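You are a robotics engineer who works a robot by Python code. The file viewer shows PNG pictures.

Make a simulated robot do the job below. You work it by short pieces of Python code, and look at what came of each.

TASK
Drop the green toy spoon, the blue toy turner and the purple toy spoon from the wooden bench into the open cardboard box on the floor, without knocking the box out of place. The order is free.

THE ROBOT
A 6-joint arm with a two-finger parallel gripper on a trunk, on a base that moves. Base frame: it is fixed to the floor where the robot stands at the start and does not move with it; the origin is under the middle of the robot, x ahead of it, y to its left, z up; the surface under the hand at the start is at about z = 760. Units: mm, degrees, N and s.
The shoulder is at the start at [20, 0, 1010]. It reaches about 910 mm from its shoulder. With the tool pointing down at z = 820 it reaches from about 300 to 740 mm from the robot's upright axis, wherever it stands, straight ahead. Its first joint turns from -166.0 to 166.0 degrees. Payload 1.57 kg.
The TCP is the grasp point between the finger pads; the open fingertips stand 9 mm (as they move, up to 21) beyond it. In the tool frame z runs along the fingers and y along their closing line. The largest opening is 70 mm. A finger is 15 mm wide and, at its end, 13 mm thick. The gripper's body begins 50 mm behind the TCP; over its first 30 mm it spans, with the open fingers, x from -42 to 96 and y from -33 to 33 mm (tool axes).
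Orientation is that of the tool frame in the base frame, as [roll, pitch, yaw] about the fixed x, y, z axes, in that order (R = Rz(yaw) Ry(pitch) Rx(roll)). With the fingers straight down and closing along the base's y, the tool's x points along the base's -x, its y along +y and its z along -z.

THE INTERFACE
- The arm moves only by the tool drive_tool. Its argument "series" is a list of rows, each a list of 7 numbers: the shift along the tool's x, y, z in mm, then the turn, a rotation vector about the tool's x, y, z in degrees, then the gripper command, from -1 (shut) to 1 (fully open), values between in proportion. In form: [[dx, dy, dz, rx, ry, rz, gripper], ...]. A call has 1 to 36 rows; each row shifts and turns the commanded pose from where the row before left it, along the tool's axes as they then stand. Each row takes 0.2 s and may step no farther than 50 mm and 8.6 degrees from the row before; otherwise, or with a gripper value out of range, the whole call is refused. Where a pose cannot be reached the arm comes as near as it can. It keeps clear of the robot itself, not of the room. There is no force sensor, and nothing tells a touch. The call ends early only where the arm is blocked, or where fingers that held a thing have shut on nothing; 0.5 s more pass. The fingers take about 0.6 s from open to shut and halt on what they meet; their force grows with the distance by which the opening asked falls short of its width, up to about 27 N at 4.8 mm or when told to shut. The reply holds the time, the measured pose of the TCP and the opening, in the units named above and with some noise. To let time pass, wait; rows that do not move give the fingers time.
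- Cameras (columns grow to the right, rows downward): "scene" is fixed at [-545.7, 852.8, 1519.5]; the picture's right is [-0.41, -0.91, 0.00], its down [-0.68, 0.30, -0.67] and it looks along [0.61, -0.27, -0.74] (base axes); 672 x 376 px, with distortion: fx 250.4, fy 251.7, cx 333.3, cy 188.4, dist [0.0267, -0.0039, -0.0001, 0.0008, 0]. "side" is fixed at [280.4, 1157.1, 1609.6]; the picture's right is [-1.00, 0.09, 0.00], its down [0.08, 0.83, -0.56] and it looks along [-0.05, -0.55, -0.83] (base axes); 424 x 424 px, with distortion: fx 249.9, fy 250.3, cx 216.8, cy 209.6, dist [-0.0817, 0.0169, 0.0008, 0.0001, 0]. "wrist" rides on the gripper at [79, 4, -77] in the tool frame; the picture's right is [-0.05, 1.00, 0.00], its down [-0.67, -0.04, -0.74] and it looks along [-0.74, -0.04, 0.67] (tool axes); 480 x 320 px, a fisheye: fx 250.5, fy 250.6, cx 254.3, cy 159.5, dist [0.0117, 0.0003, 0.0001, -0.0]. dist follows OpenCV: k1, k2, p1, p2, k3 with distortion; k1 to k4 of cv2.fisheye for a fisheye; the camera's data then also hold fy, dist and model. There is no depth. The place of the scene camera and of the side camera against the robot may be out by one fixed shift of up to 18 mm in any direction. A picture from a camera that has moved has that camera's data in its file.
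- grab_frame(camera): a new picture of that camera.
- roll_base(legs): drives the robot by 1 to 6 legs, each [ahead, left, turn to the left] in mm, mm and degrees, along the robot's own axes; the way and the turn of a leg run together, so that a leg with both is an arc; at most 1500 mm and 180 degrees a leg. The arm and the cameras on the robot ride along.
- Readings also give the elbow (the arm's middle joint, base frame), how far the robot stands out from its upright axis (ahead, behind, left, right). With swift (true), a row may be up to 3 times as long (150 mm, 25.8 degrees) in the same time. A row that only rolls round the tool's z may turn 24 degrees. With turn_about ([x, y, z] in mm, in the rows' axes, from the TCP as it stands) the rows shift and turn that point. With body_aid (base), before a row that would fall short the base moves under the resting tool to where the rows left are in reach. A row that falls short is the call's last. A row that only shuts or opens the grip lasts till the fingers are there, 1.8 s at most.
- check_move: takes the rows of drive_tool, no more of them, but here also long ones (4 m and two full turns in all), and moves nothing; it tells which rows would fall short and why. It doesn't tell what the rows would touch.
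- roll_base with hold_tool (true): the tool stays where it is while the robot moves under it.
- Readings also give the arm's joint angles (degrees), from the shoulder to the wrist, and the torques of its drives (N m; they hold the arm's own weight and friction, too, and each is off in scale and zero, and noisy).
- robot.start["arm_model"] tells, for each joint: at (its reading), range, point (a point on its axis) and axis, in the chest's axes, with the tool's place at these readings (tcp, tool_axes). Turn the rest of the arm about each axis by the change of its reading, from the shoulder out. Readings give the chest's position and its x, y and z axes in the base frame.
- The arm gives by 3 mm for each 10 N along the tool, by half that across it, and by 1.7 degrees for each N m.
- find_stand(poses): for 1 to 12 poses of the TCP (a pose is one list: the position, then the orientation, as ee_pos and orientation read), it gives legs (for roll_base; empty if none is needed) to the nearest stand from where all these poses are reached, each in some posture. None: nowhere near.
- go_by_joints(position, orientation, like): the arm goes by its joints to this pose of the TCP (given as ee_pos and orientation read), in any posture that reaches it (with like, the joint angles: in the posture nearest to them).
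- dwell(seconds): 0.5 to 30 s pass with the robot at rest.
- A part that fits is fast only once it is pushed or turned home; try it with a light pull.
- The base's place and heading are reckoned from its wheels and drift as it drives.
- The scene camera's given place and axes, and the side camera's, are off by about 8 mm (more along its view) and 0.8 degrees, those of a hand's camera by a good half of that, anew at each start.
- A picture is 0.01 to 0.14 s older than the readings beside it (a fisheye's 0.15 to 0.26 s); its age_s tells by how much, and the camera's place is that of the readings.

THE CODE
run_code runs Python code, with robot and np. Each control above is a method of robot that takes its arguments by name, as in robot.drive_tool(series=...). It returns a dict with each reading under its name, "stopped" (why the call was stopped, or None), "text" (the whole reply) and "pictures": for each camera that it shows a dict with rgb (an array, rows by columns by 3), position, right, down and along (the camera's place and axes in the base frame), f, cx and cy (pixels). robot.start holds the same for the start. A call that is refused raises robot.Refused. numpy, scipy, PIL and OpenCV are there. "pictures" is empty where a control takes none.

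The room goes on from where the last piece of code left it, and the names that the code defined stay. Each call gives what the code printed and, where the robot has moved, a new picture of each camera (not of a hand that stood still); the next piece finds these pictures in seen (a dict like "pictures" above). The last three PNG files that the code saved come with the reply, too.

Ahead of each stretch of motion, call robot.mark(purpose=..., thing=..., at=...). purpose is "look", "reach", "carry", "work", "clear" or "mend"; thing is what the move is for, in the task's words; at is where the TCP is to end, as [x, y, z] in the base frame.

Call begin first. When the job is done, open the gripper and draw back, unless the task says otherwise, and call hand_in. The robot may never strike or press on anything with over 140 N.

Request:
begin()

```text
The code runs in /workdir/runs/start0.
t: 0.0
ee_pos: [400.0, -34.3, 981.6]
orientation: [180.0, 0.0, 180.0]
finger_gap: 69.6
joint angles: [5.2, 6.2, 0.0, 122.1, 0.0, 51.6, -5.2]
joint torques: [0.55, -12.44, 0.03, -8.44, -0.08, -0.01, -0.03]
elbow: [98.5, -5.9, 1365.4]
robot x, y, heading: [-2.7, -3.7, 0.0]
stands out: [450.0, 325.0, 308.0, 285.0]
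chest position: [0.1, -0.1, 1010.1]
chest axes: [[1.0, 0.0, -0.0009], [0.0, 1.0, -0.0006], [0.0009, 0.0006, 1.0]]
at 0 s; pictures: scene, wrist, side
```

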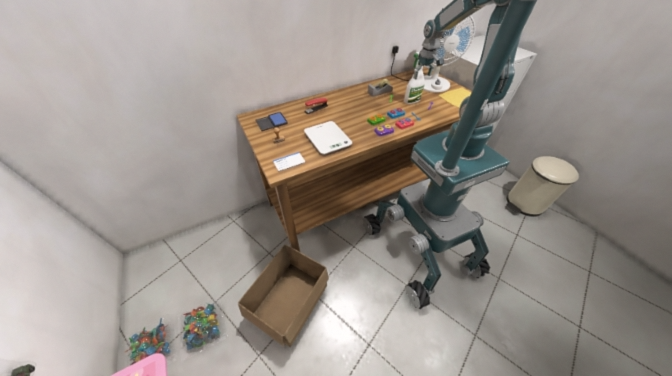

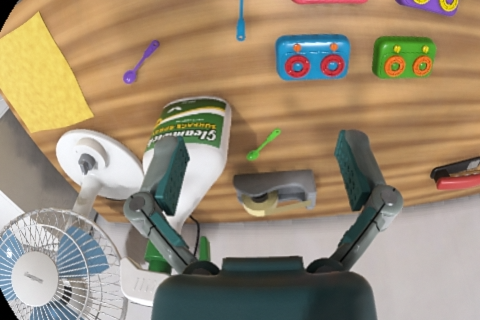

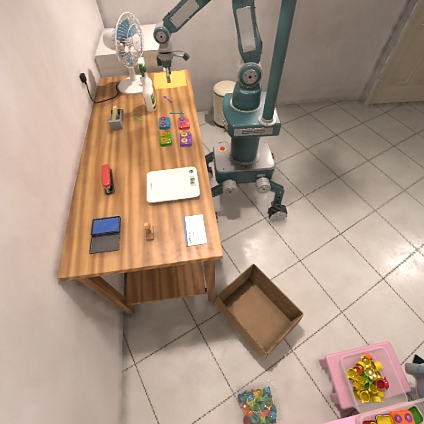

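```python
import cv2, json
from PIL import Image
S=robot.start
print(S.keys())
print(S['arm_model'])
for k,p in S['pictures'].items():
    print(k,{a:b for a,b in p.items() if a!='rgb'})
def up(img,box,s,name):
    x0,y0,x1,y1=box
    Image.fromarray(img[y0:y1,x0:x1]).resize(((x1-x0)*s,(y1-y0)*s),Image.BICUBIC).save(name)
P=S['pictures']
up(P['wrist']['rgb'],(0,0,480,320),3,'w.png')
up(P['scene']['rgb'],(340,20,500,160),7,'s.png')
up(P['side']['rgb'],(90,20,230,160),7,'d.png')
```

```text
dict_keys(['stopped', 'text', 't', 'ee_pos', 'orientation', 'finger_gap', 'joint angles', 'joint torques', 'elbow', 'robot x, y, heading', 'stands out', 'chest position', 'chest axes', 'pictures', 'arm_model'])
{'at': [5.17, 6.24, 0.0, 122.12, -0.01, 51.63, -5.16], 'range': [[-164.0, 164.0], [-84.0, 118.0], [0.0, 0.0], [2.0, 147.0], [-164.0, 164.0], [-115.0, 115.0], [-172.0, 172.0]], 'point': [[19.2, -0.5, -166.4], [19.1, -0.6, 1.1], [30.7, -1.8, 109.2], [95.6, -7.8, 357.1], [208.6, -18.0, 315.9], [398.7, -35.1, 165.1], [398.8, -35.0, 95.1]], 'axis': [[0.0009, 0.0006, -1.0], [0.09, 0.9959, 0.0007], [0.0, 0.0, 0.0], [0.09, 0.9959, 0.0007], [0.7815, -0.0702, -0.6199], [0.09, 0.9959, 0.0006], [0.001, 0.0005, -1.0]], 'slides': [False, False, False, False, False, False, False], 'tcp': [398.9, -35.0, -26.0], 'tool_axes': [[-1.0, 0.0, -0.001], [0.0, 1.0, 0.0005], [0.001, 0.0005, -1.0]]}
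scene {'position': array([-545.7,  852.8, 1519.5]), 'right': array([-0.407 , -0.9134,  0.    ]), 'down': array([-0.6786,  0.3023, -0.6694]), 'along': array([ 0.6115, -0.2724, -0.7429]), 'f': 250.4, 'cx': 333.3, 'cy': 188.4, 'fy': 251.7, 'dist': array([ 0.0267, -0.0039, -0.0001,  0.0008,  0.    ]), 'model': 'radial', 'age_s': 0.11}
wrist {'position': array([ 320.7,  -30.2, 1056.5]), 'right': array([ 5.290e-02,  9.986e-01, -6.000e-04]), 'down': array([ 0.6667, -0.0348,  0.7446]), 'along': array([ 0.7435, -0.0398, -0.6676]), 'f': 250.5, 'cx': 254.3, 'cy': 159.5, 'fy': 250.6, 'dist': array([ 0.0117,  0.0003,  0.0001, -0.    ]), 'model': 'fisheye', 'age_s': 0.238}
side {'position': array([ 280.4, 1157.1, 1609.6]), 'right': array([-0.9957,  0.0921,  0.    ]), 'down': array([ 0.0766,  0.8279, -0.5557]), 'along': array([-0.0512, -0.5533, -0.8314]), 'f': 249.9, 'cx': 216.8, 'cy': 209.6, 'fy': 250.3, 'dist': array([-0.0817,  0.0169,  0.0008,  0.0001,  0.    ]), 'model': 'radial', 'age_s': 0.12}
at 0 s; pictures: w.png, s.png, d.png
```

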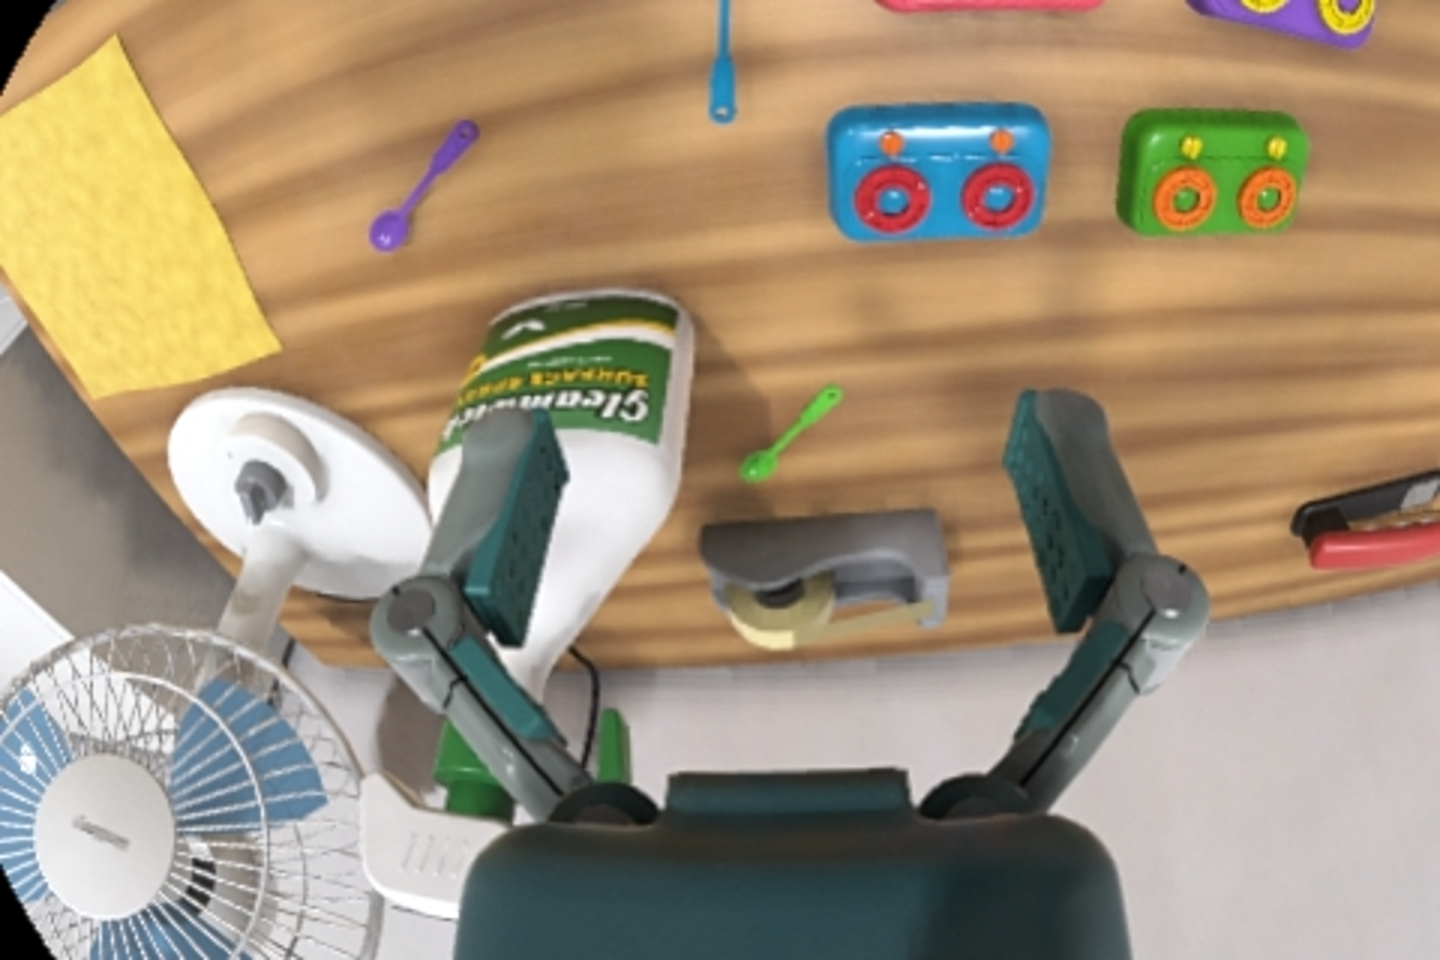

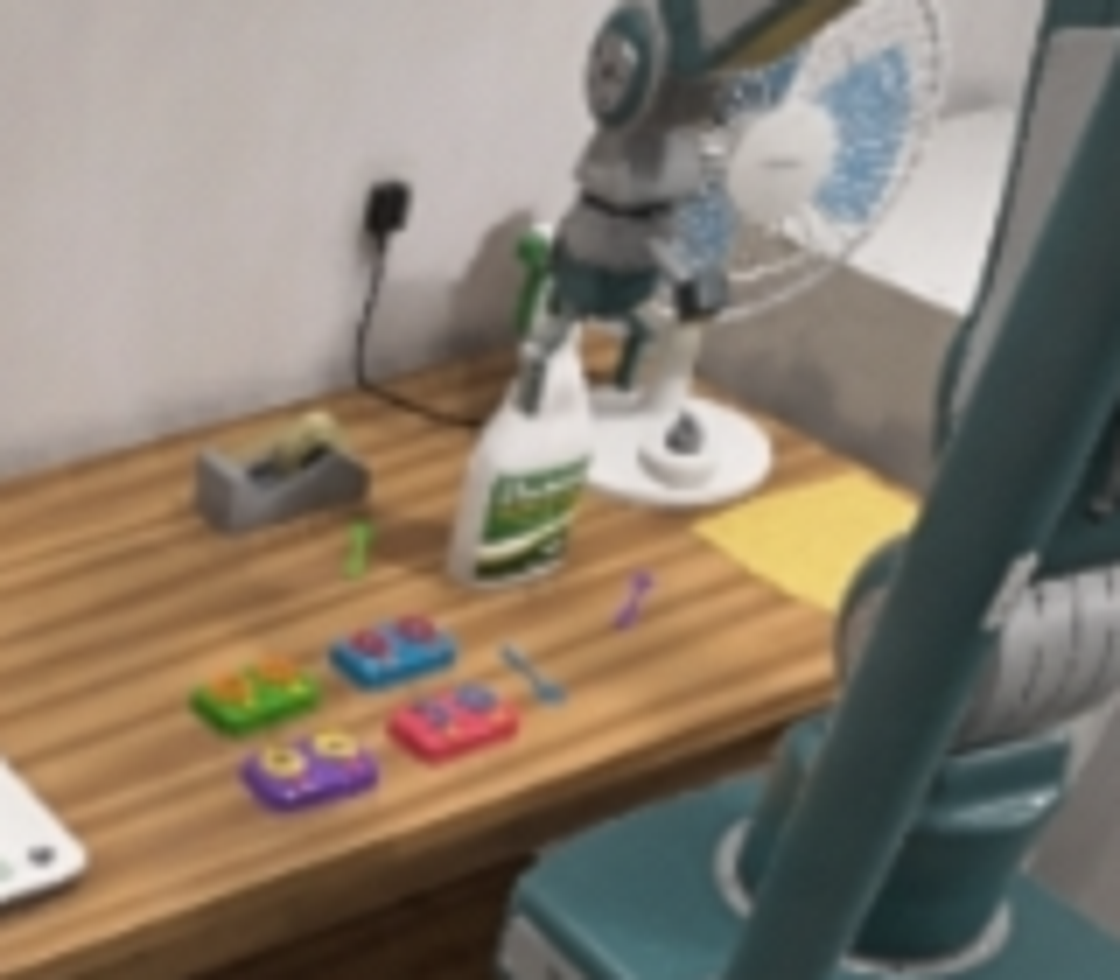

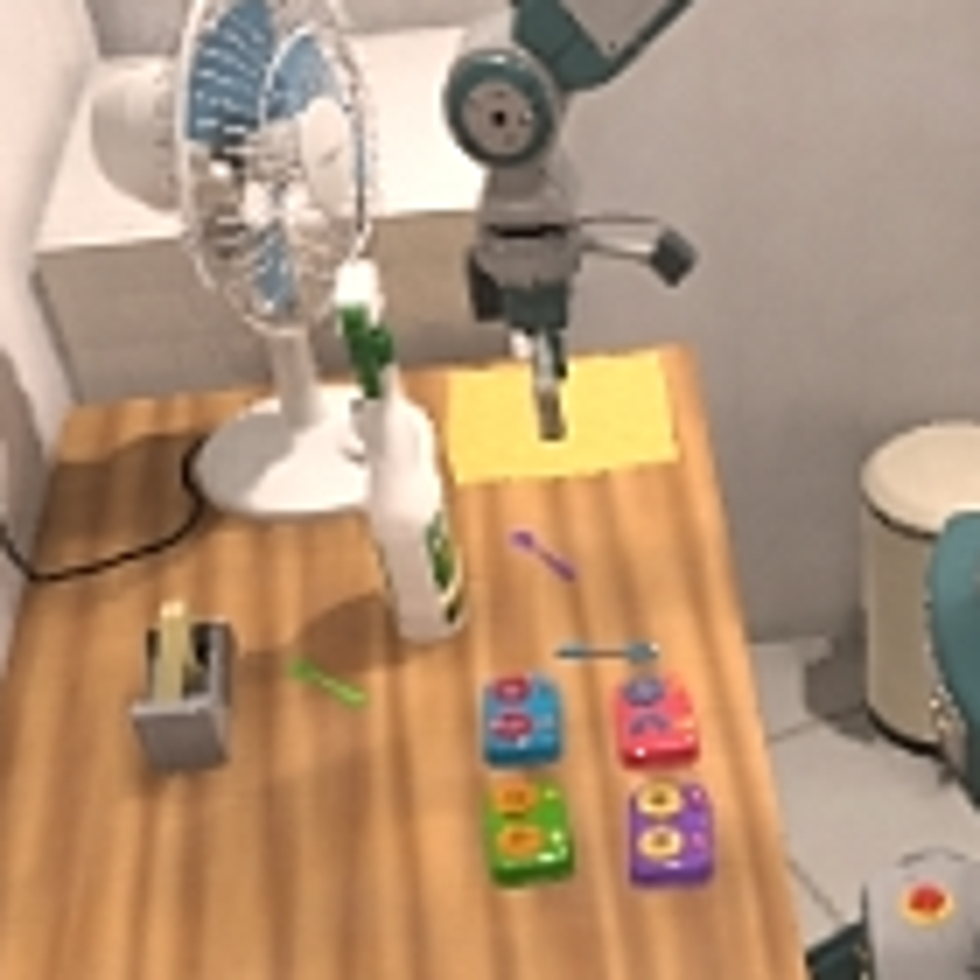

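```python
from scipy.spatial.transform import Rotation as Rot
def Kof(p): return np.array([[p['f'],0,p['cx']],[0,p.get('fy',p['f']),p['cy']],[0,0,1.]])
def Rof(p): return np.array([p['right'],p['down'],p['along']],float).T
def ray(p,uv):
    a=np.array([[uv]],float)
    if p['model']=='fisheye':
        x=(uv[0]-p['cx'])/p['f']; y=(uv[1]-p['cy'])/p['fy']; td=np.hypot(x,y); t=td;k=p['dist']
        for i in range(20): t=td/(1+k[0]*t**2+k[1]*t**4+k[2]*t**6+k[3]*t**8)
        d=np.array([x/td*np.sin(t),y/td*np.sin(t),np.cos(t)])
    else:
        n=cv2.undistortPoints(a,Kof(p),np.array(p['dist'],float))[0,0]; d=np.array([n[0],n[1],1.])
    d=Rof(p)@d
    return np.array(p['position'],float),d/np.linalg.norm(d)
def onz(p,uv,z):
    o,d=ray(p,uv); return o+d*(z-o[2])/d[2]
def proj(p,X):
    X=np.atleast_2d(np.array(X,float)); c=(X-p['position'])@Rof(p)
    if p['model']=='fisheye':
        r=np.hypot(c[:,0],c[:,1]); t=np.arctan2(r,c[:,2]);k=p['dist']; td=t*(1+k[0]*t**2+k[1]*t**4+k[2]*t**6+k[3]*t**8)
        return np.c_[p['cx']+p['f']*td*c[:,0]/r,p['cy']+p['fy']*td*c[:,1]/r]
    return cv2.projectPoints(c,np.zeros(3),np.zeros(3),Kof(p),np.array(p['dist'],float))[0][:,0]
def tri(obs):
    A=np.zeros((3,3));b=np.zeros(3);rs=[ray(p,uv) for p,uv in obs]
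    for o,d in rs:
        M=np.eye(3)-np.outer(d,d);A+=M;b+=M@o
    X=np.linalg.solve(A,b)
    return X.round(1),[round(float(np.linalg.norm(np.cross(X-o,d))),1) for o,d in rs]
W=lambda u,v:((u+.5)/3-.5,(v+.5)/3-.5)
SC=lambda u,v:(340+(u+.5)/7-.5,20+(v+.5)/7-.5)
SD=lambda u,v:(90+(u+.5)/7-.5,20+(v+.5)/7-.5)
pts={'g_bowl':(W(758,466),SC(361,533),SD(298,668)),
'g_end':(W(832,396),SC(352,572),SD(361,700)),
'p_bowl':(W(388,231),SC(643,582),SD(521,541)),
'p_end':(W(468,130),SC(622,624),SD(572,575)),
'b_end':(W(722,112),SC(507,653),SD(561,652)),
'cloth':(W(281,350),SC(694,527),SD(455,484)),
'bluestove_b1':(W(891,198),SC(416,628),SD(511,688)),
'greenstove_b2':(W(1267,199),SC(231,689),SD(520,838)),
}
for k,(w,s,d) in pts.items():
    print(k,tri([(P['wrist'],w),(P['scene'],s),(P['side'],d)]),'w',onz(P['wrist'],w,762).round(),'s',onz(P['scene'],s,762).round(),'d',onz(P['side'],d,762).round())
print('b_head',tri([(P['scene'],SC(552,692)),(P['side'],SD(645,652))]))
print('bottle top',tri([(P['scene'],SC(540,228)),(P['side'],SD(357,270))]))
up(P['scene']['rgb'],(220,170,520,376),4,'s.png')
up(P['side']['rgb'],(180,130,424,424),4,'d.png')
```

```text
g_bowl (array([629.6, -54. , 769.8]), [4.0, 11.5, 13.4]) w [637. -51. 762.] s [621. -50. 762.] d [643. -87. 762.]
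g_end (array([578.2, -12.3, 768.3]), [3.4, 10.7, 10.9]) w [585.  -9. 762.] s [569.  -7. 762.] d [588. -38. 762.]
p_bowl (array([ 462.3, -218.7,  767.1]), [6.2, 8.6, 11.4]) w [ 465. -215.  762.] s [ 455. -217.  762.] d [ 469. -248.  762.]
p_end (array([ 418.9, -164. ,  766.7]), [5.8, 9.5, 11.0]) w [ 422. -160.  762.] s [ 409. -160.  762.] d [ 425. -191.  762.]
b_end (array([424.3, -57.1, 766.9]), [4.9, 11.3, 11.6]) w [428. -53. 762.] s [412. -51. 762.] d [432. -83. 762.]
cloth (array([ 526.4, -324.7,  760.9]), [8.6, 8.7, 12.3]) w [ 526. -313.  762.] s [ 510. -315.  762.] d [ 532. -347.  762.]
bluestove_b1 (array([457.9,   9.2, 785.6]), [3.5, 10.0, 10.5]) w [470.  17. 762.] s [473.  -7. 762.] d [470. -40. 762.]
greenstove_b2 (array([446.4, 181.6, 784.9]), [3.8, 11.6, 9.9]) w [460. 204. 762.] s [458. 173. 762.] d [457. 140. 762.]
b_head (array([362.5, -63. , 761.1]), [8.0, 8.0])
bottle top (array([ 524.2,  -87.9, 1047.1]), [17.3, 17.3])
at 0 s; pictures: s.png, d.png
```

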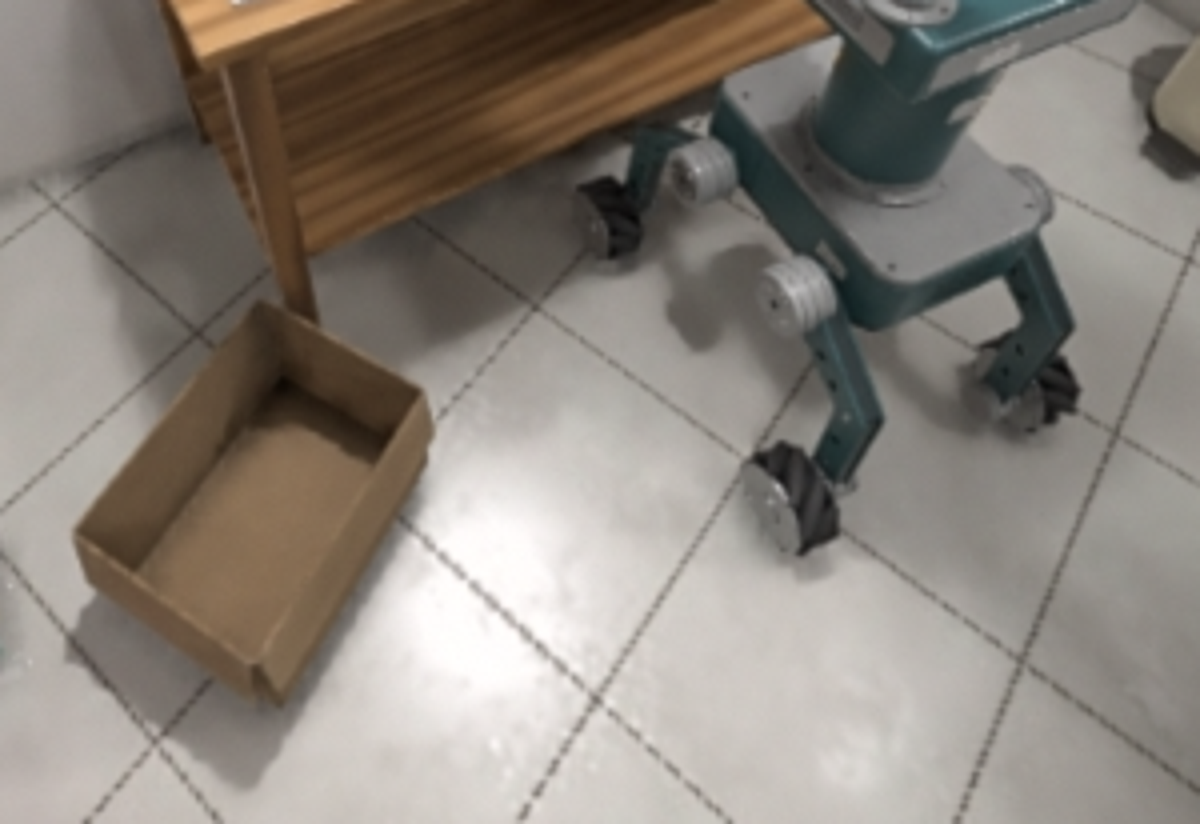

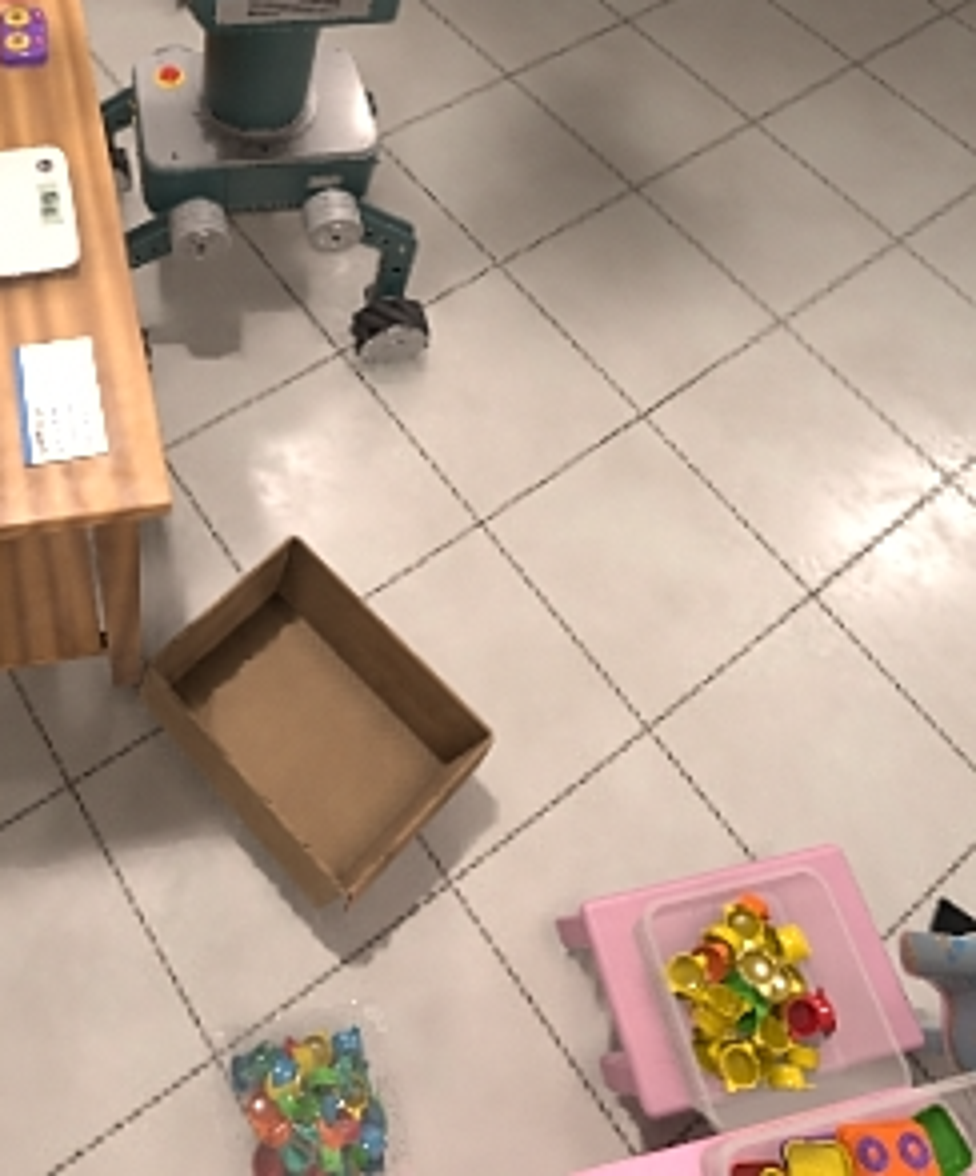

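```python
SC2=lambda u,v:(220+(u+.5)/4-.5,170+(v+.5)/4-.5)
SD2=lambda u,v:(180+(u+.5)/4-.5,130+(v+.5)/4-.5)
for k,(s,d) in {'A':((260,301),(152,666)),'B':((421,391),(294,538)),'C':((257,660),(491,738)),'D':((76,533),(341,886)),'inA':((283,378),(183,700)),'benchcorner':((203,55),(170,503)),'tile':((597,698),(482,522)),'wheel':((772,510),(398,343))}.items():
    print(k,tri([(P['scene'],SC2(*s)),(P['side'],SD2(*d))]))
print(onz(P['scene'],SC2(597,698),0),onz(P['side'],SD2(482,522),0))
print('mast',tri([(P['scene'],(448,167)),(P['side'],(267,120))]))
print('bench corners',onz(P['side'],(222,256),760),onz(P['side'],(188,69),760),onz(P['side'],(59,277),760))
for c in ['scene','side']:
    print(c,proj(P[c],[[400,-34.3,981.6],[400,-34.3+41,972],[400,-34.3-41,972]]))
print(SC(533,415),SC(625,388),SD(552,438),SD(560,380))
up(P['scene']['rgb'],(380,0,600,320),4,'s.png')
up(P['side']['rgb'],(130,0,330,230),5,'d.png')
```

```text
A (array([240.5, 806.3, 221.7]), [7.1, 7.1])
B (array([ 17.5, 645.7, 228.5]), [8.2, 8.2])
C (array([-198.4,  942.5,  219.9]), [3.4, 3.4])
D (array([  30.3, 1101.5,  214.1]), [10.4, 10.4])
inA (array([196.2, 812.2,  54.2]), [1.1, 1.1])
benchcorner (array([224.9, 795.5, 750.4]), [6.1, 6.1])
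tile (array([-358.8,  559.3,  -10.8]), [7.9, 7.9])
wheel (array([-269. ,  233.5,   63.2]), [11.2, 11.2])
[-362.93258869  568.9093608     0.        ] [-352.54329546  555.41694522    0.        ]
mast (array([-63.9, 140.6, 839.2]), [3.5, 3.5])
bench corners [227.92005161 795.74048938 760.        ] [ 317.94360658 -578.60828901  760.        ] [816.93462596 827.6203793  760.        ]
scene [[421.48282312  73.89753139]
 [413.91895283  77.54168087]
 [427.86733231  74.31606873]]
side [[169.39598961  79.28421501]
 [169.48634217  85.61811445]
 [169.87502036  76.91605628]]
(415.7142857142857, 78.85714285714286) (428.8571428571429, 75.0) (168.42857142857144, 82.14285714285714) (169.57142857142856, 73.85714285714286)
at 0 s; pictures: s.png, d.png
```

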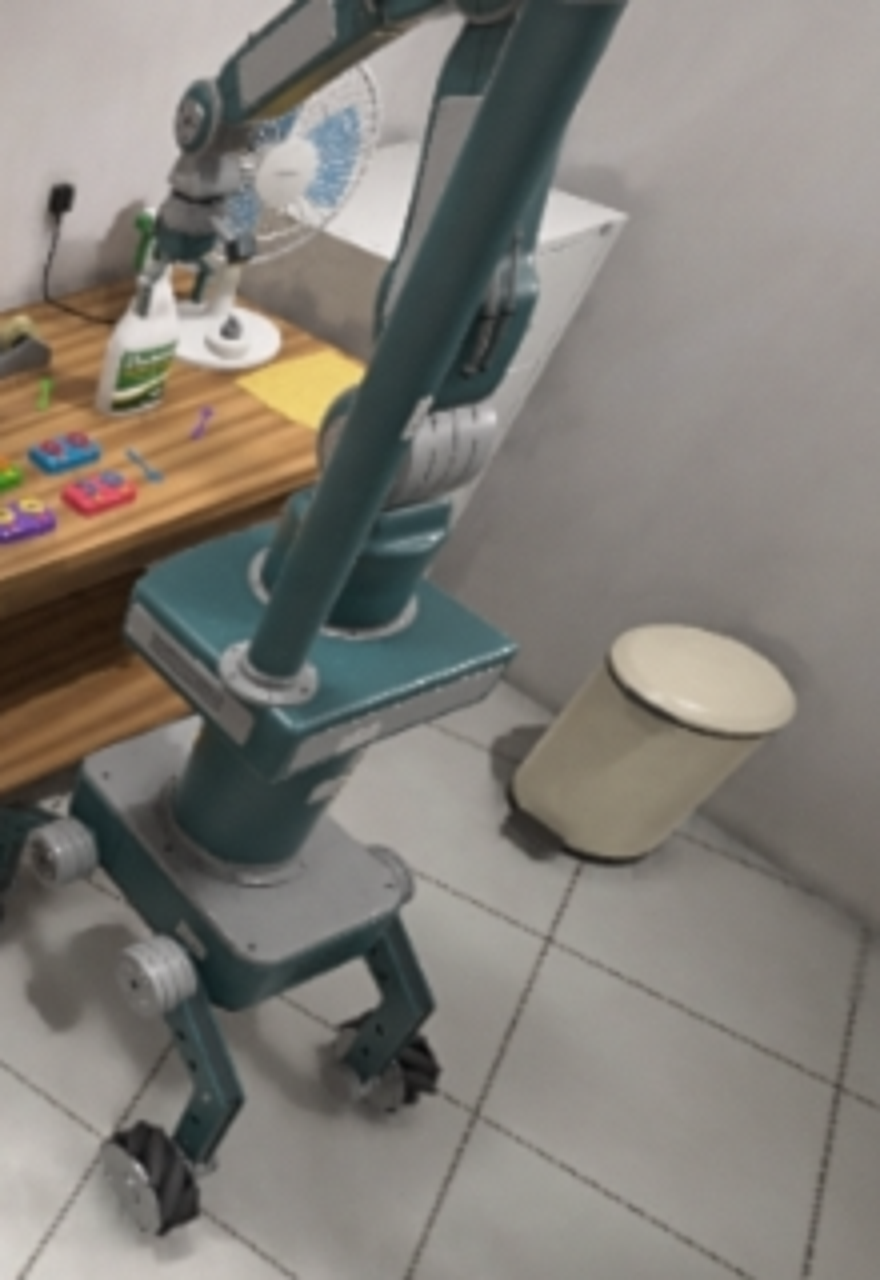

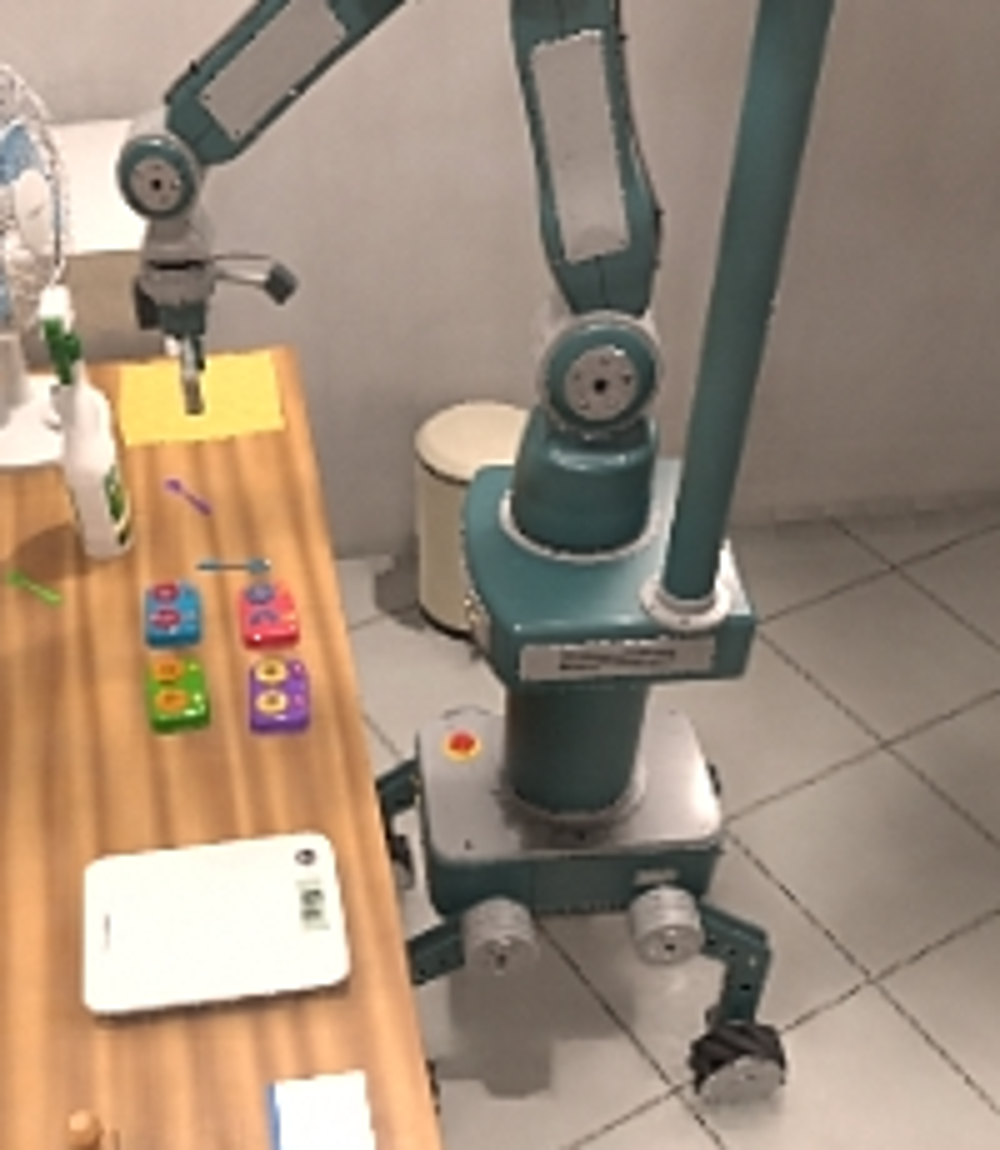

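```python
def avg(cam,n=6):
    rs=[robot.grab_frame(camera=cam) for i in range(n)]
    ps=[r['pictures'][cam] for r in rs]
    p=dict(ps[-1]); p['rgb']=np.mean([q['rgb'].astype(float) for q in ps],0).round().astype(np.uint8)
    for k in ['position','right','down','along']: p[k]=np.mean([q[k] for q in ps],0)
    return p,rs
w0,rs=avg('wrist')
print(rs[0].keys()); print(rs[0]['text'])
for r in rs: print(r.get('ee_pos'),r.get('orientation'),r['pictures']['wrist']['position'],r['pictures']['wrist']['along'])
s0,_=avg('scene'); d0,_=avg('side')
def upl(img,box,s,name):
    x0,y0,x1,y1=box
    Image.fromarray(img[y0:y1,x0:x1]).resize(((x1-x0)*s,(y1-y0)*s),Image.LANCZOS).save(name)
upl(s0['rgb'],(360,20,460,130),10,'s.png')
upl(d0['rgb'],(105,20,195,130),10,'d.png')
upl(w0['rgb'],(90,80,330,320),5,'w.png')
```

```text
dict_keys(['stopped', 'text', 'taken', 'pictures'])
taken
None None [ 320.7  -30.2 1056.5] [ 0.7435 -0.0398 -0.6676]
None None [ 320.7  -30.2 1056.5] [ 0.7435 -0.0398 -0.6676]
None None [ 320.7  -30.2 1056.5] [ 0.7435 -0.0398 -0.6676]
None None [ 320.7  -30.2 1056.5] [ 0.7435 -0.0398 -0.6676]
None None [ 320.7  -30.2 1056.5] [ 0.7435 -0.0398 -0.6676]
None None [ 320.7  -30.2 1056.5] [ 0.7435 -0.0398 -0.6676]
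at 0 s; pictures: s.png, d.png, w.png
```

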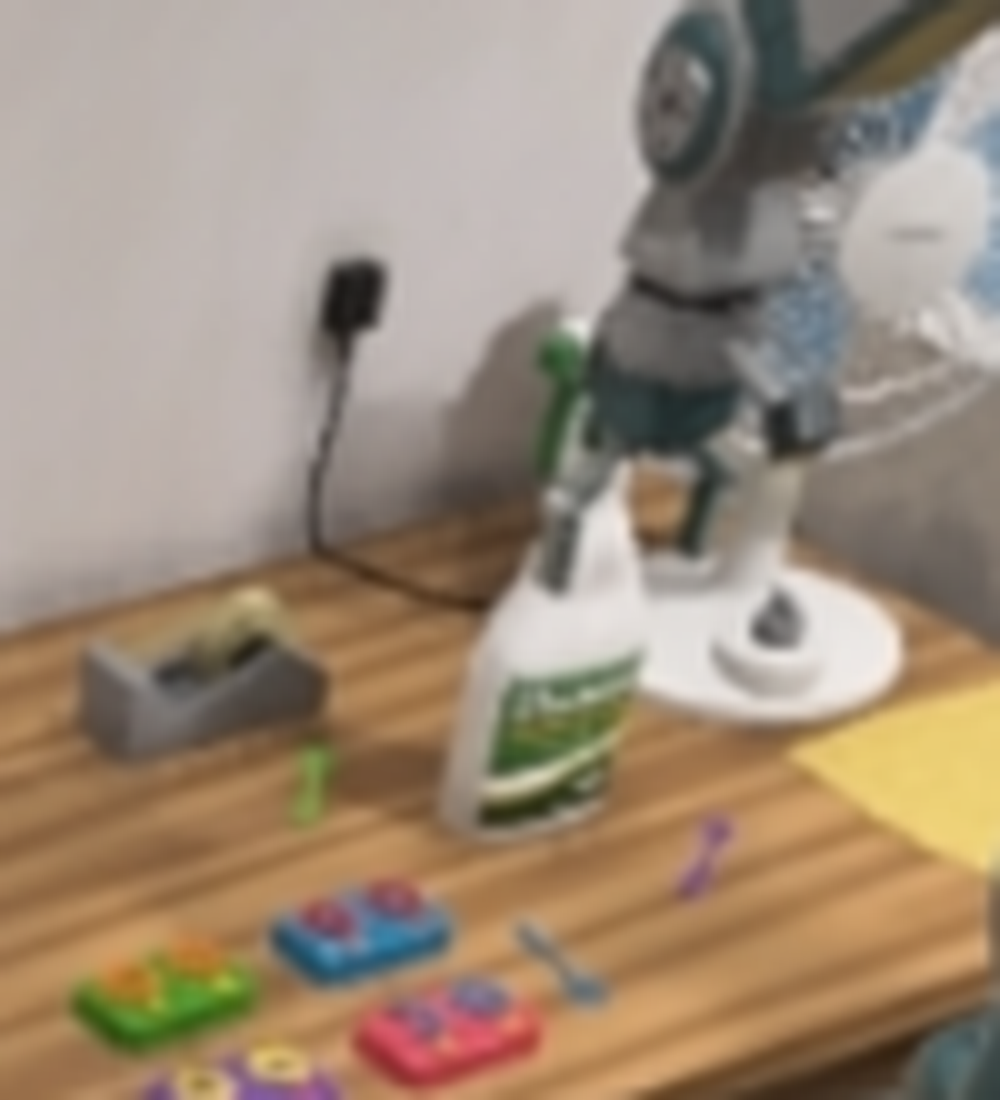

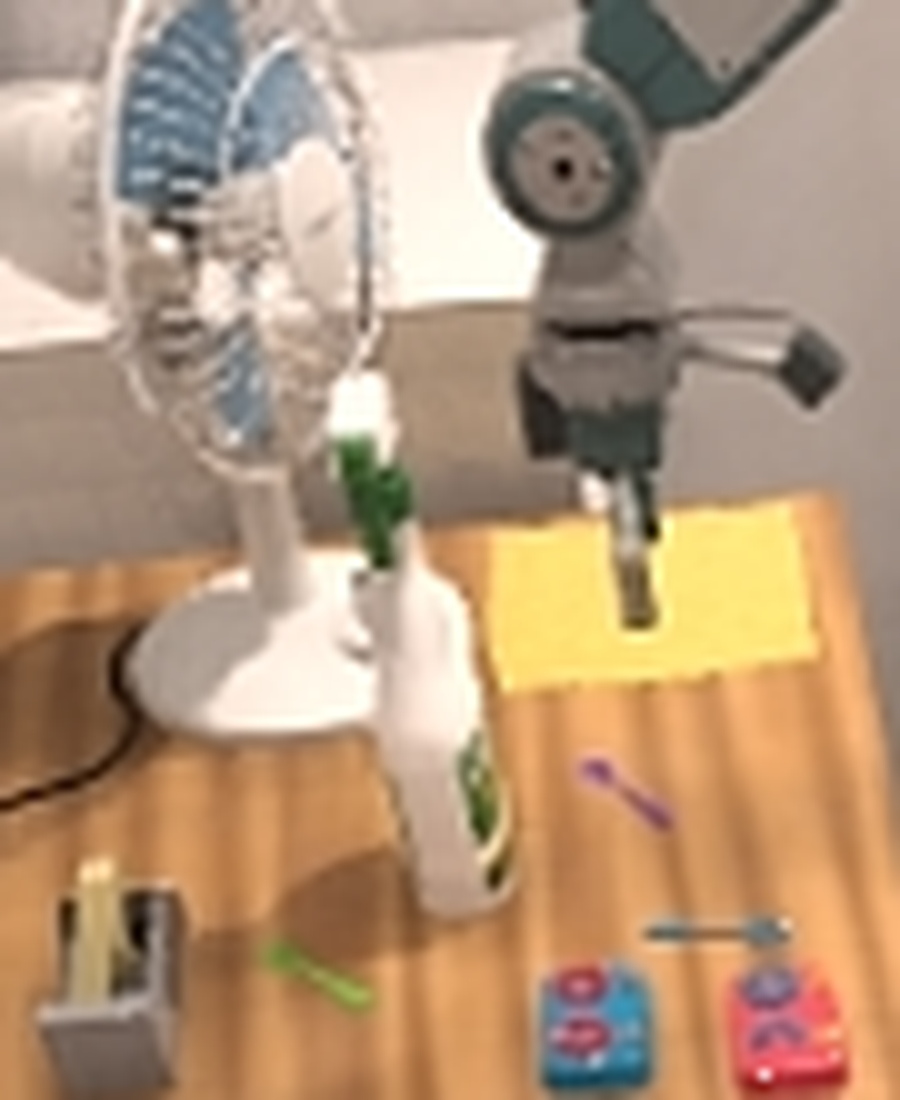

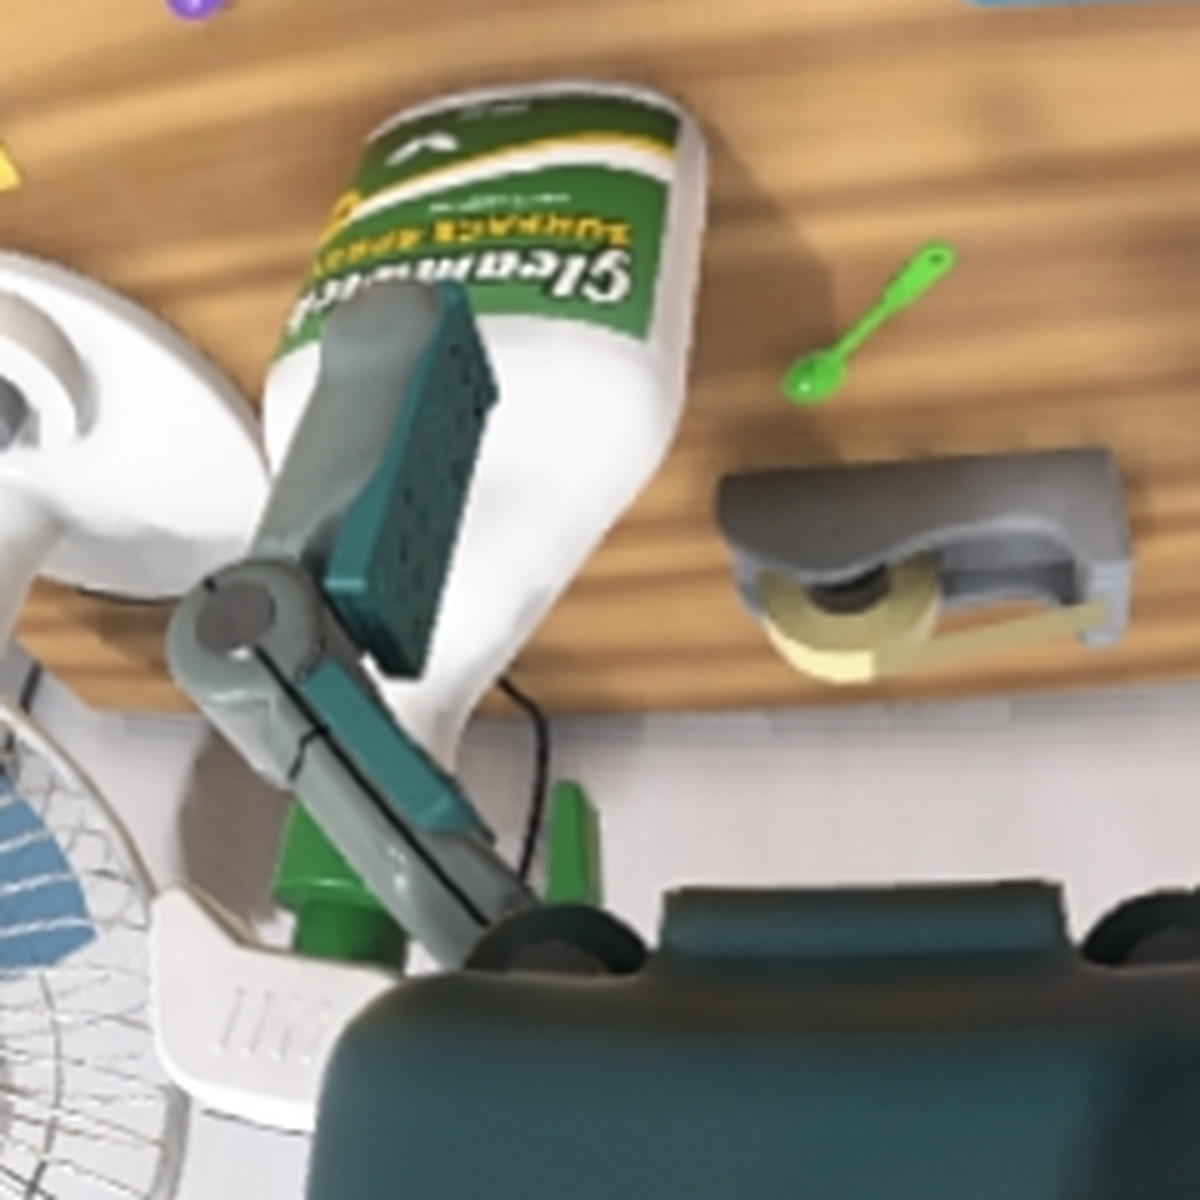

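```python
from scipy.optimize import least_squares
def adj(p,x):
    q=dict(p);R=Rot.from_rotvec(np.radians(x[:3])).as_matrix()@Rof(p)
    q['right'],q['down'],q['along']=R.T;q['position']=p['position']+x[3:6];return q
two={'A':((260,301),(152,666)),'B':((421,391),(294,538)),'C':((257,660),(491,738)),'D':((76,533),(341,886)),'benchcorner':((203,55),(170,503)),'tile':((597,698),(482,522))}
def triF(obs):
    A=np.zeros((3,3));b=np.zeros(3)
    for p,uv in obs:
        o,d=ray(p,uv); w=9 if p['model']=='fisheye' else 1
        M=w*(np.eye(3)-np.outer(d,d));A+=M;b+=M@o
    return np.linalg.solve(A,b)
def res(x):
    s=adj(s0,x[:6]);d=adj(d0,x[6:12]);w=adj(w0,x[12:18]);r=[]
    for k,(a,b,c) in pts.items():
        ob=[(w,a),(s,b),(d,c)];X=triF(ob)
        for p,uv in ob:r+=list((proj(p,X)[0]-uv)/.5)
    for k,(b,c) in two.items():
        ob=[(s,SC2(*b)),(d,SD2(*c))];X=triF(ob)
        for p,uv in ob:r+=list((proj(p,X)[0]-uv)/.7)
        if k=='tile': r.append(X[2]/3)
    # finger tip (left) and wrist joint
    for p,uv,X in [(s,SC(533,415),[400,7,972.6]),(d,SD(552,438),[400,13,972.6]),(s,SC(625,388),[400,-73,972.6])]:
        r+=list((proj(p,X)[0]-uv)/1.)
    sig=np.array([.5]*3+[10]*3+[.5]*3+[10]*3+[.3]*3+[2.5]*3)
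    return np.r_[r,x/sig]
o=least_squares(res,np.zeros(18),diff_step=None);print(o.x.round(2),o.cost)
xs,xd,xw=o.x[:6],o.x[6:12],o.x[12:]
s1,d1,w1=adj(s0,xs),adj(d0,xd),adj(w0,xw)
for k,(a,b,c) in pts.items(): print(k,triF([(w1,a),(s1,b),(d1,c)]).round(1))
for k,(b,c) in two.items(): print(k,tri([(s1,SC2(*b)),(d1,SD2(*c))]))
print('b_head',tri([(s1,SC(552,692)),(d1,SD(645,652))]))
A=lambda u,v:(360+(u+.5)/10-.5,20+(v+.5)/10-.5)
B=lambda u,v:(105+(u+.5)/10-.5,20+(v+.5)/10-.5)
C=lambda u,v:(90+(u+.5)/5-.5,80+(v+.5)/5-.5)
print('nozzle',tri([(s1,A(553,357)),(d1,B(353,462))]))
print('trigger tip',tri([(s1,A(545,472)),(d1,B(380,565)),(w1,C(570,785))]))
print('label top corner',tri([(s1,A(505,685)),(d1,B(458,758)),(w1,C(645,343))]))
for uv in [(370,135),(480,92),(590,80),(680,100),(705,150)]: print('bottle foot',onz(w1,C(*uv),762).round())
for uv in [(425,910),(470,917),(510,895)]: print('bottle foot side',onz(d1,B(*uv),762).round())
for uv in [(725,480),(1110,450)]: print('tape',onz(w1,C(*uv),760).round())
print('tape top',tri([(s1,A(125,688)),(d1,B(160,1015)),(w1,C(1128,562))]))
print('wristjoint',tri([(s1,A(670,100)),(d1,B(563,167))]))
print('cam',tri([(s1,A(800,425)),(d1,B(810,368))]))
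print('fan hub',tri([(s1,A(915,235)),(d1,B(322,218)),(w1,W(100,832))]))
```

```text
[ 0.17 -0.25 -0.01  4.96  2.57  1.08  0.43  0.01  0.09 -2.73  5.74 -4.29
 -0.1   0.05  0.04 -0.41 -0.1  -0.27] 6.510521248172252
g_bowl [635.3 -50.9 762.5]
g_end [584.2  -8.9 761.3]
p_bowl [ 465.5 -216.3  760.3]
p_end [ 422.7 -161.9  759.3]
b_end [428.  -53.6 759.4]
cloth [ 529.1 -318.8  756.4]
bluestove_b1 [461.4  13.5 778.1]
greenstove_b2 [449.8 188.9 780. ]
A (array([241.1, 820.1, 236.4]), [0.7, 0.7])
B (array([ 21. , 660.6, 239.6]), [0.4, 0.4])
C (array([-192.6,  954.3,  232.2]), [3.2, 3.2])
D (array([  33.6, 1111.8,  229.7]), [3.7, 3.7])
benchcorner (array([225.4, 806.6, 758. ]), [0.8, 0.8])
tile (array([-3.512e+02,  5.756e+02,  2.000e-01]), [0.2, 0.2])
b_head (array([362. , -45.9, 762.1]), [1.2, 1.2])
nozzle (array([ 534.4,  -74.1, 1018.7]), [0.0, 0.0])
trigger tip (array([536.8, -89.7, 958.8]), [1.1, 0.5, 0.8])
label top corner (array([519.2, -81. , 855.8]), [2.1, 1.5, 2.1])
bottle foot [ 523. -177.  762.]
bottle foot [ 511. -139.  762.]
bottle foot [ 510. -107.  762.]
bottle foot [519. -82. 762.]
bottle foot [537. -77. 762.]
bottle foot side [556. -86. 762.]
bottle foot side [530. -76. 762.]
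bottle foot side [509. -95. 762.]
tape [694. -88. 760.]
tape [684.  58. 760.]
tape top (array([675.6,  60.2, 812.6]), [5.4, 5.6, 5.3])
wristjoint (array([ 404. ,    7.7, 1173.9]), [0.5, 0.5])
cam (array([ 311.2,  -23.7, 1072.5]), [0.3, 0.3])
fan hub (array([ 574.6, -338.8, 1025.4]), [1.9, 0.8, 1.8])
at 0 s; pictures: none, as the robot has not moved
```

```python
from scipy.spatial.transform import Slerp
a=onz(w1,W(724,5),762);b=onz(w1,W(722,112),762);print(a,b,np.degrees(np.arctan2(*(b-a)[1::-1])))
def Rdown(h,tilt=0):
    # h: heading of tool's -x; tilt: fingers lean outward along heading
    return Rot.from_euler('z',h,degrees=True)*Rot.from_euler('y',-tilt,degrees=True)*Rot.from_matrix(np.diag([-1.,1,-1]))
last=S
def pose(r=None):
    r=r or last
    return np.array(r['ee_pos'],float),Rot.from_euler('xyz',r['orientation'],degrees=True)
G=lambda mm:float(np.clip(mm/35-1,-1,1))
def torows(seq,p=None,R=None):
    if p is None:p,R=pose()
    rows=[]
    for q,Q,g in seq:
        rows.append([*map(float,R.inv().apply(np.array(q)-p)),*map(float,(R.inv()*Q).as_rotvec(degrees=True)),float(g)]);p,R=np.array(q,float),Q
    return rows
def ease(n):
    v=np.minimum(1,np.minimum((np.arange(n)+1)/2.5,(n-np.arange(n))/3.));return np.clip(np.cumsum(v)/v.sum(),0,1)
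def line(q,Q,g0,g1,step=40,ang=7):
    p,R=pose();q=np.array(q,float);L=np.linalg.norm(q-p);A_=np.degrees((R.inv()*Q).magnitude())
    n=1
    while np.diff(np.r_[0,ease(n)]).max()*max(L/step,A_/ang)>1:n+=1
    sl=Slerp([0,1],Rot.concatenate([R,Q]))
    return [(p+(q-p)*s,sl(s),g0+(g1-g0)*s) for s in ease(n)]
def drive(seq):
    global last
    last=robot.drive_tool(series=torows(seq));print(last['text']);return last
robot.mark(purpose='reach',thing='blue toy turner',at=[416,-52,781])
r=drive(line([416,-52.5,825],Rdown(-4),G(55),G(30)))
wa,_=avg('wrist',4)
upl(wa['rgb'],(0,0,480,320),3,'w.png')
print(wa['position'])
```

```text
[382.22087005 -49.14931752 762.        ] [427.0392853  -53.36727002 762.        ] -5.376386991948851
t: 1.7
ee_pos: [416.6, -49.8, 823.1]
orientation: [-179.9, 0.0, 176.1]
finger_gap: 31.8
joint angles: [7.3, 27.3, 0.0, 125.2, -0.1, 27.5, -3.2]
joint torques: [0.24, -17.21, -0.64, -5.95, -0.07, -0.06, -0.08]
elbow: [217.3, -25.7, 1313.2]
joints allow a turn about the tool's z of: [170.0, -170.0]
robot x, y, heading: [-2.7, -3.7, 0.0]
stands out: [468.0, 325.0, 308.0, 285.0]
chest position: [0.4, -0.2, 1010.1]
chest axes: [[1.0, 0.0, -0.0012], [0.0, 1.0, -0.0005], [0.0012, 0.0005, 1.0]]
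[336.7 -42.5 897.2]
at 2 s; pictures: scene, wrist, side, w.png
```

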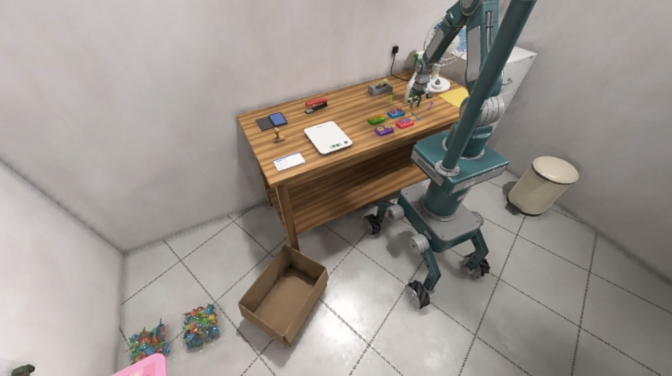

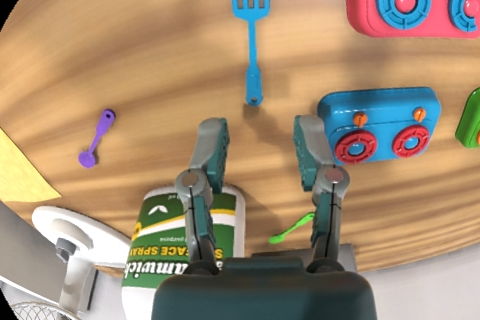

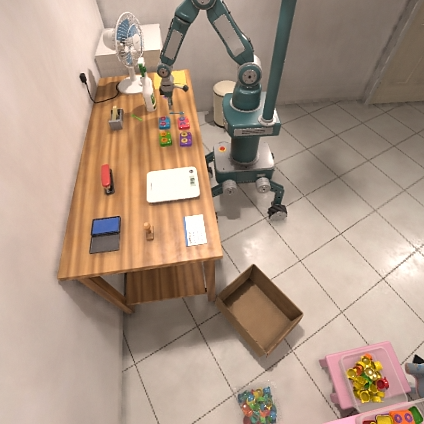

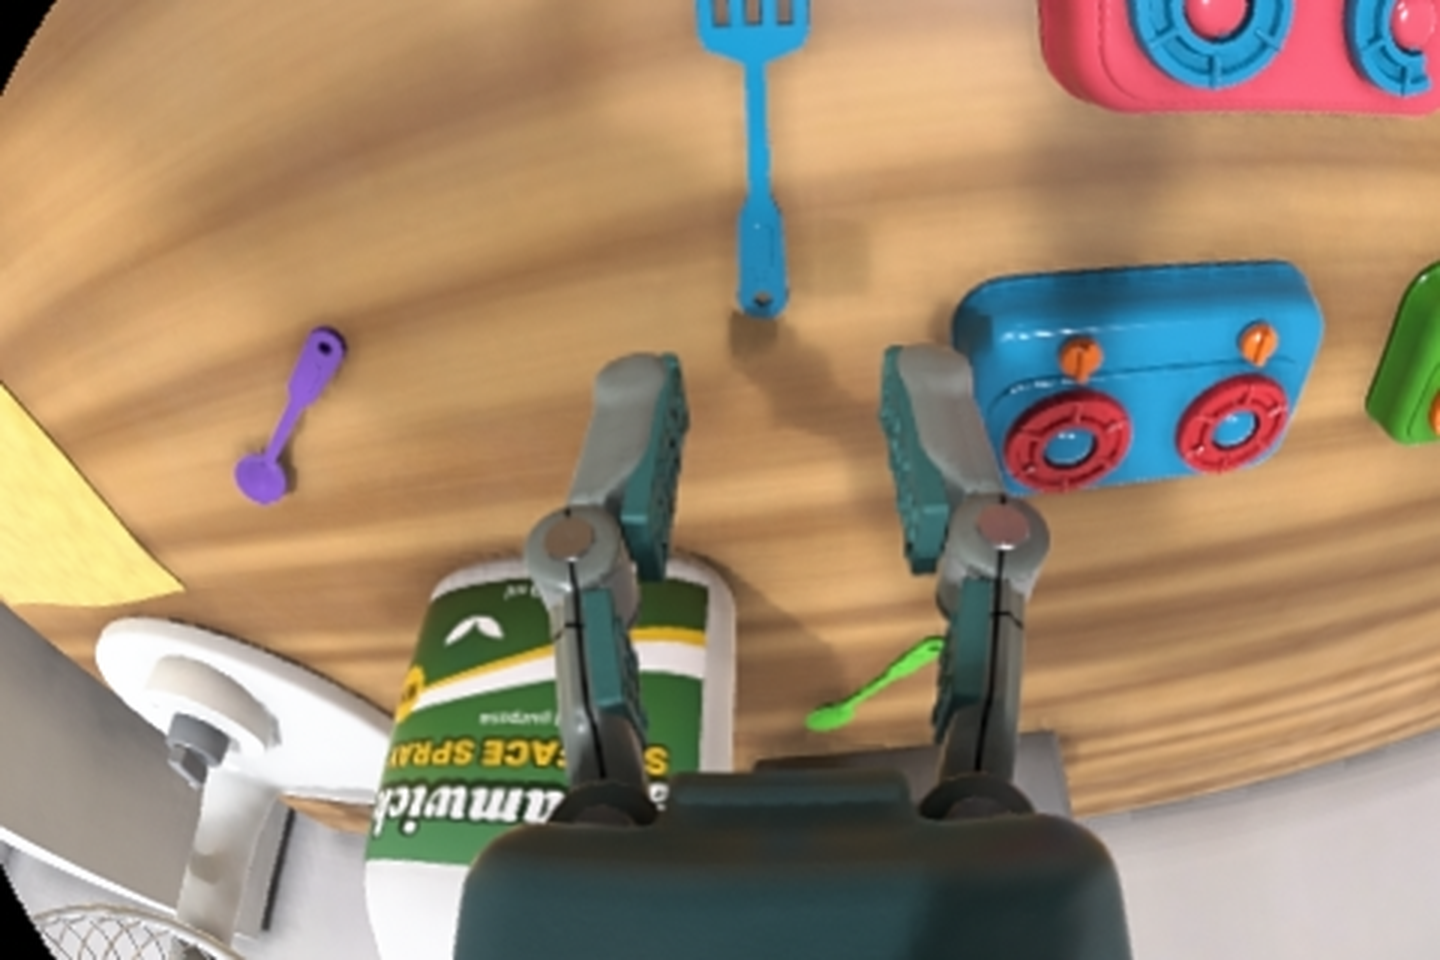

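```python
print(seen['wrist']['position'],last['pictures'].keys(), {k:v['position'] for k,v in last['pictures'].items()})
for k,(u,v) in {'bhole':((722,113),(762,299)),'phole':((468,130),(326,347)),'cloth':((281,350),(186,590)),'pbowl':((388,231),(260,478)),'gbowl':((758,466),(830,716)),'knob':((891,143),(1081,358)),'knob2':((1001,140),(1258,344))}.items():
    print(k,tri([(w0,W(*u)),(wa,W(*v))]))
p,R=pose()
def intool(pic,r=None):
    p,R=pose(r);q=dict(pic);q['position']=R.inv().apply(pic['position']-p)
    for k in ['right','down','along']:q[k]=R.inv().apply(pic[k])
    return q
wt=intool(wa);print(wt['position'],wt['along'],intool(w0,S)['position'],intool(w0,S)['along'])
wt['position']=np.array([79,4,-77.])
for uv in [(676,355),(887,348),(545,408),(1026,391)]:
    o,d=ray(wt,W(*uv));print(uv,(o+d*(7.5-o[0])/d[0]).round(1))
for uv in [(689,410),(879,405),(568,476),(1004,460)]:
    o,d=ray(wt,W(*uv));print(uv,(o+d*(-7.5-o[0])/d[0]).round(1))
upl(wa['rgb'],(170,0,350,200),7,'w.png')
upl(w0['rgb'],(200,0,290,60),12,'w2.png')
```

```text
[336.7 -42.5 897.2] dict_keys([]) {}
bhole (array([428.3, -53.6, 761.7]), [0.7, 0.7])
phole (array([ 419.7, -157.8,  768.5]), [0.6, 0.6])
cloth (array([ 524.8, -311.8,  763.1]), [0.3, 0.3])
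pbowl (array([ 462.1, -212.1,  766.8]), [0.7, 0.7])
gbowl (array([631.7, -50.5, 766.9]), [0.3, 0.3])
knob (array([437.2,  12.8, 778.8]), [0.2, 0.2])
knob2 (array([434.8,  56.8, 779.5]), [0.3, 0.3])
[ 80.2114855    1.71934186 -74.10311368] [-0.74240103 -0.0397331   0.66867037] [ 79.3   4.1 -74.9] [-0.7435 -0.0398  0.6676]
(676, 355) [  7.5 -13.4  13.9]
(887, 348) [ 7.5 19.1 13.6]
(545, 408) [  7.5 -32.4   3.3]
(1026, 391) [ 7.5 38.6  2.9]
(689, 410) [ -7.5 -13.5  17.6]
(879, 405) [-7.5 19.  17. ]
(568, 476) [ -7.5 -32.5   3.2]
(1004, 460) [-7.5 37.9  3.2]
at 2 s; pictures: w.png, w2.png
```

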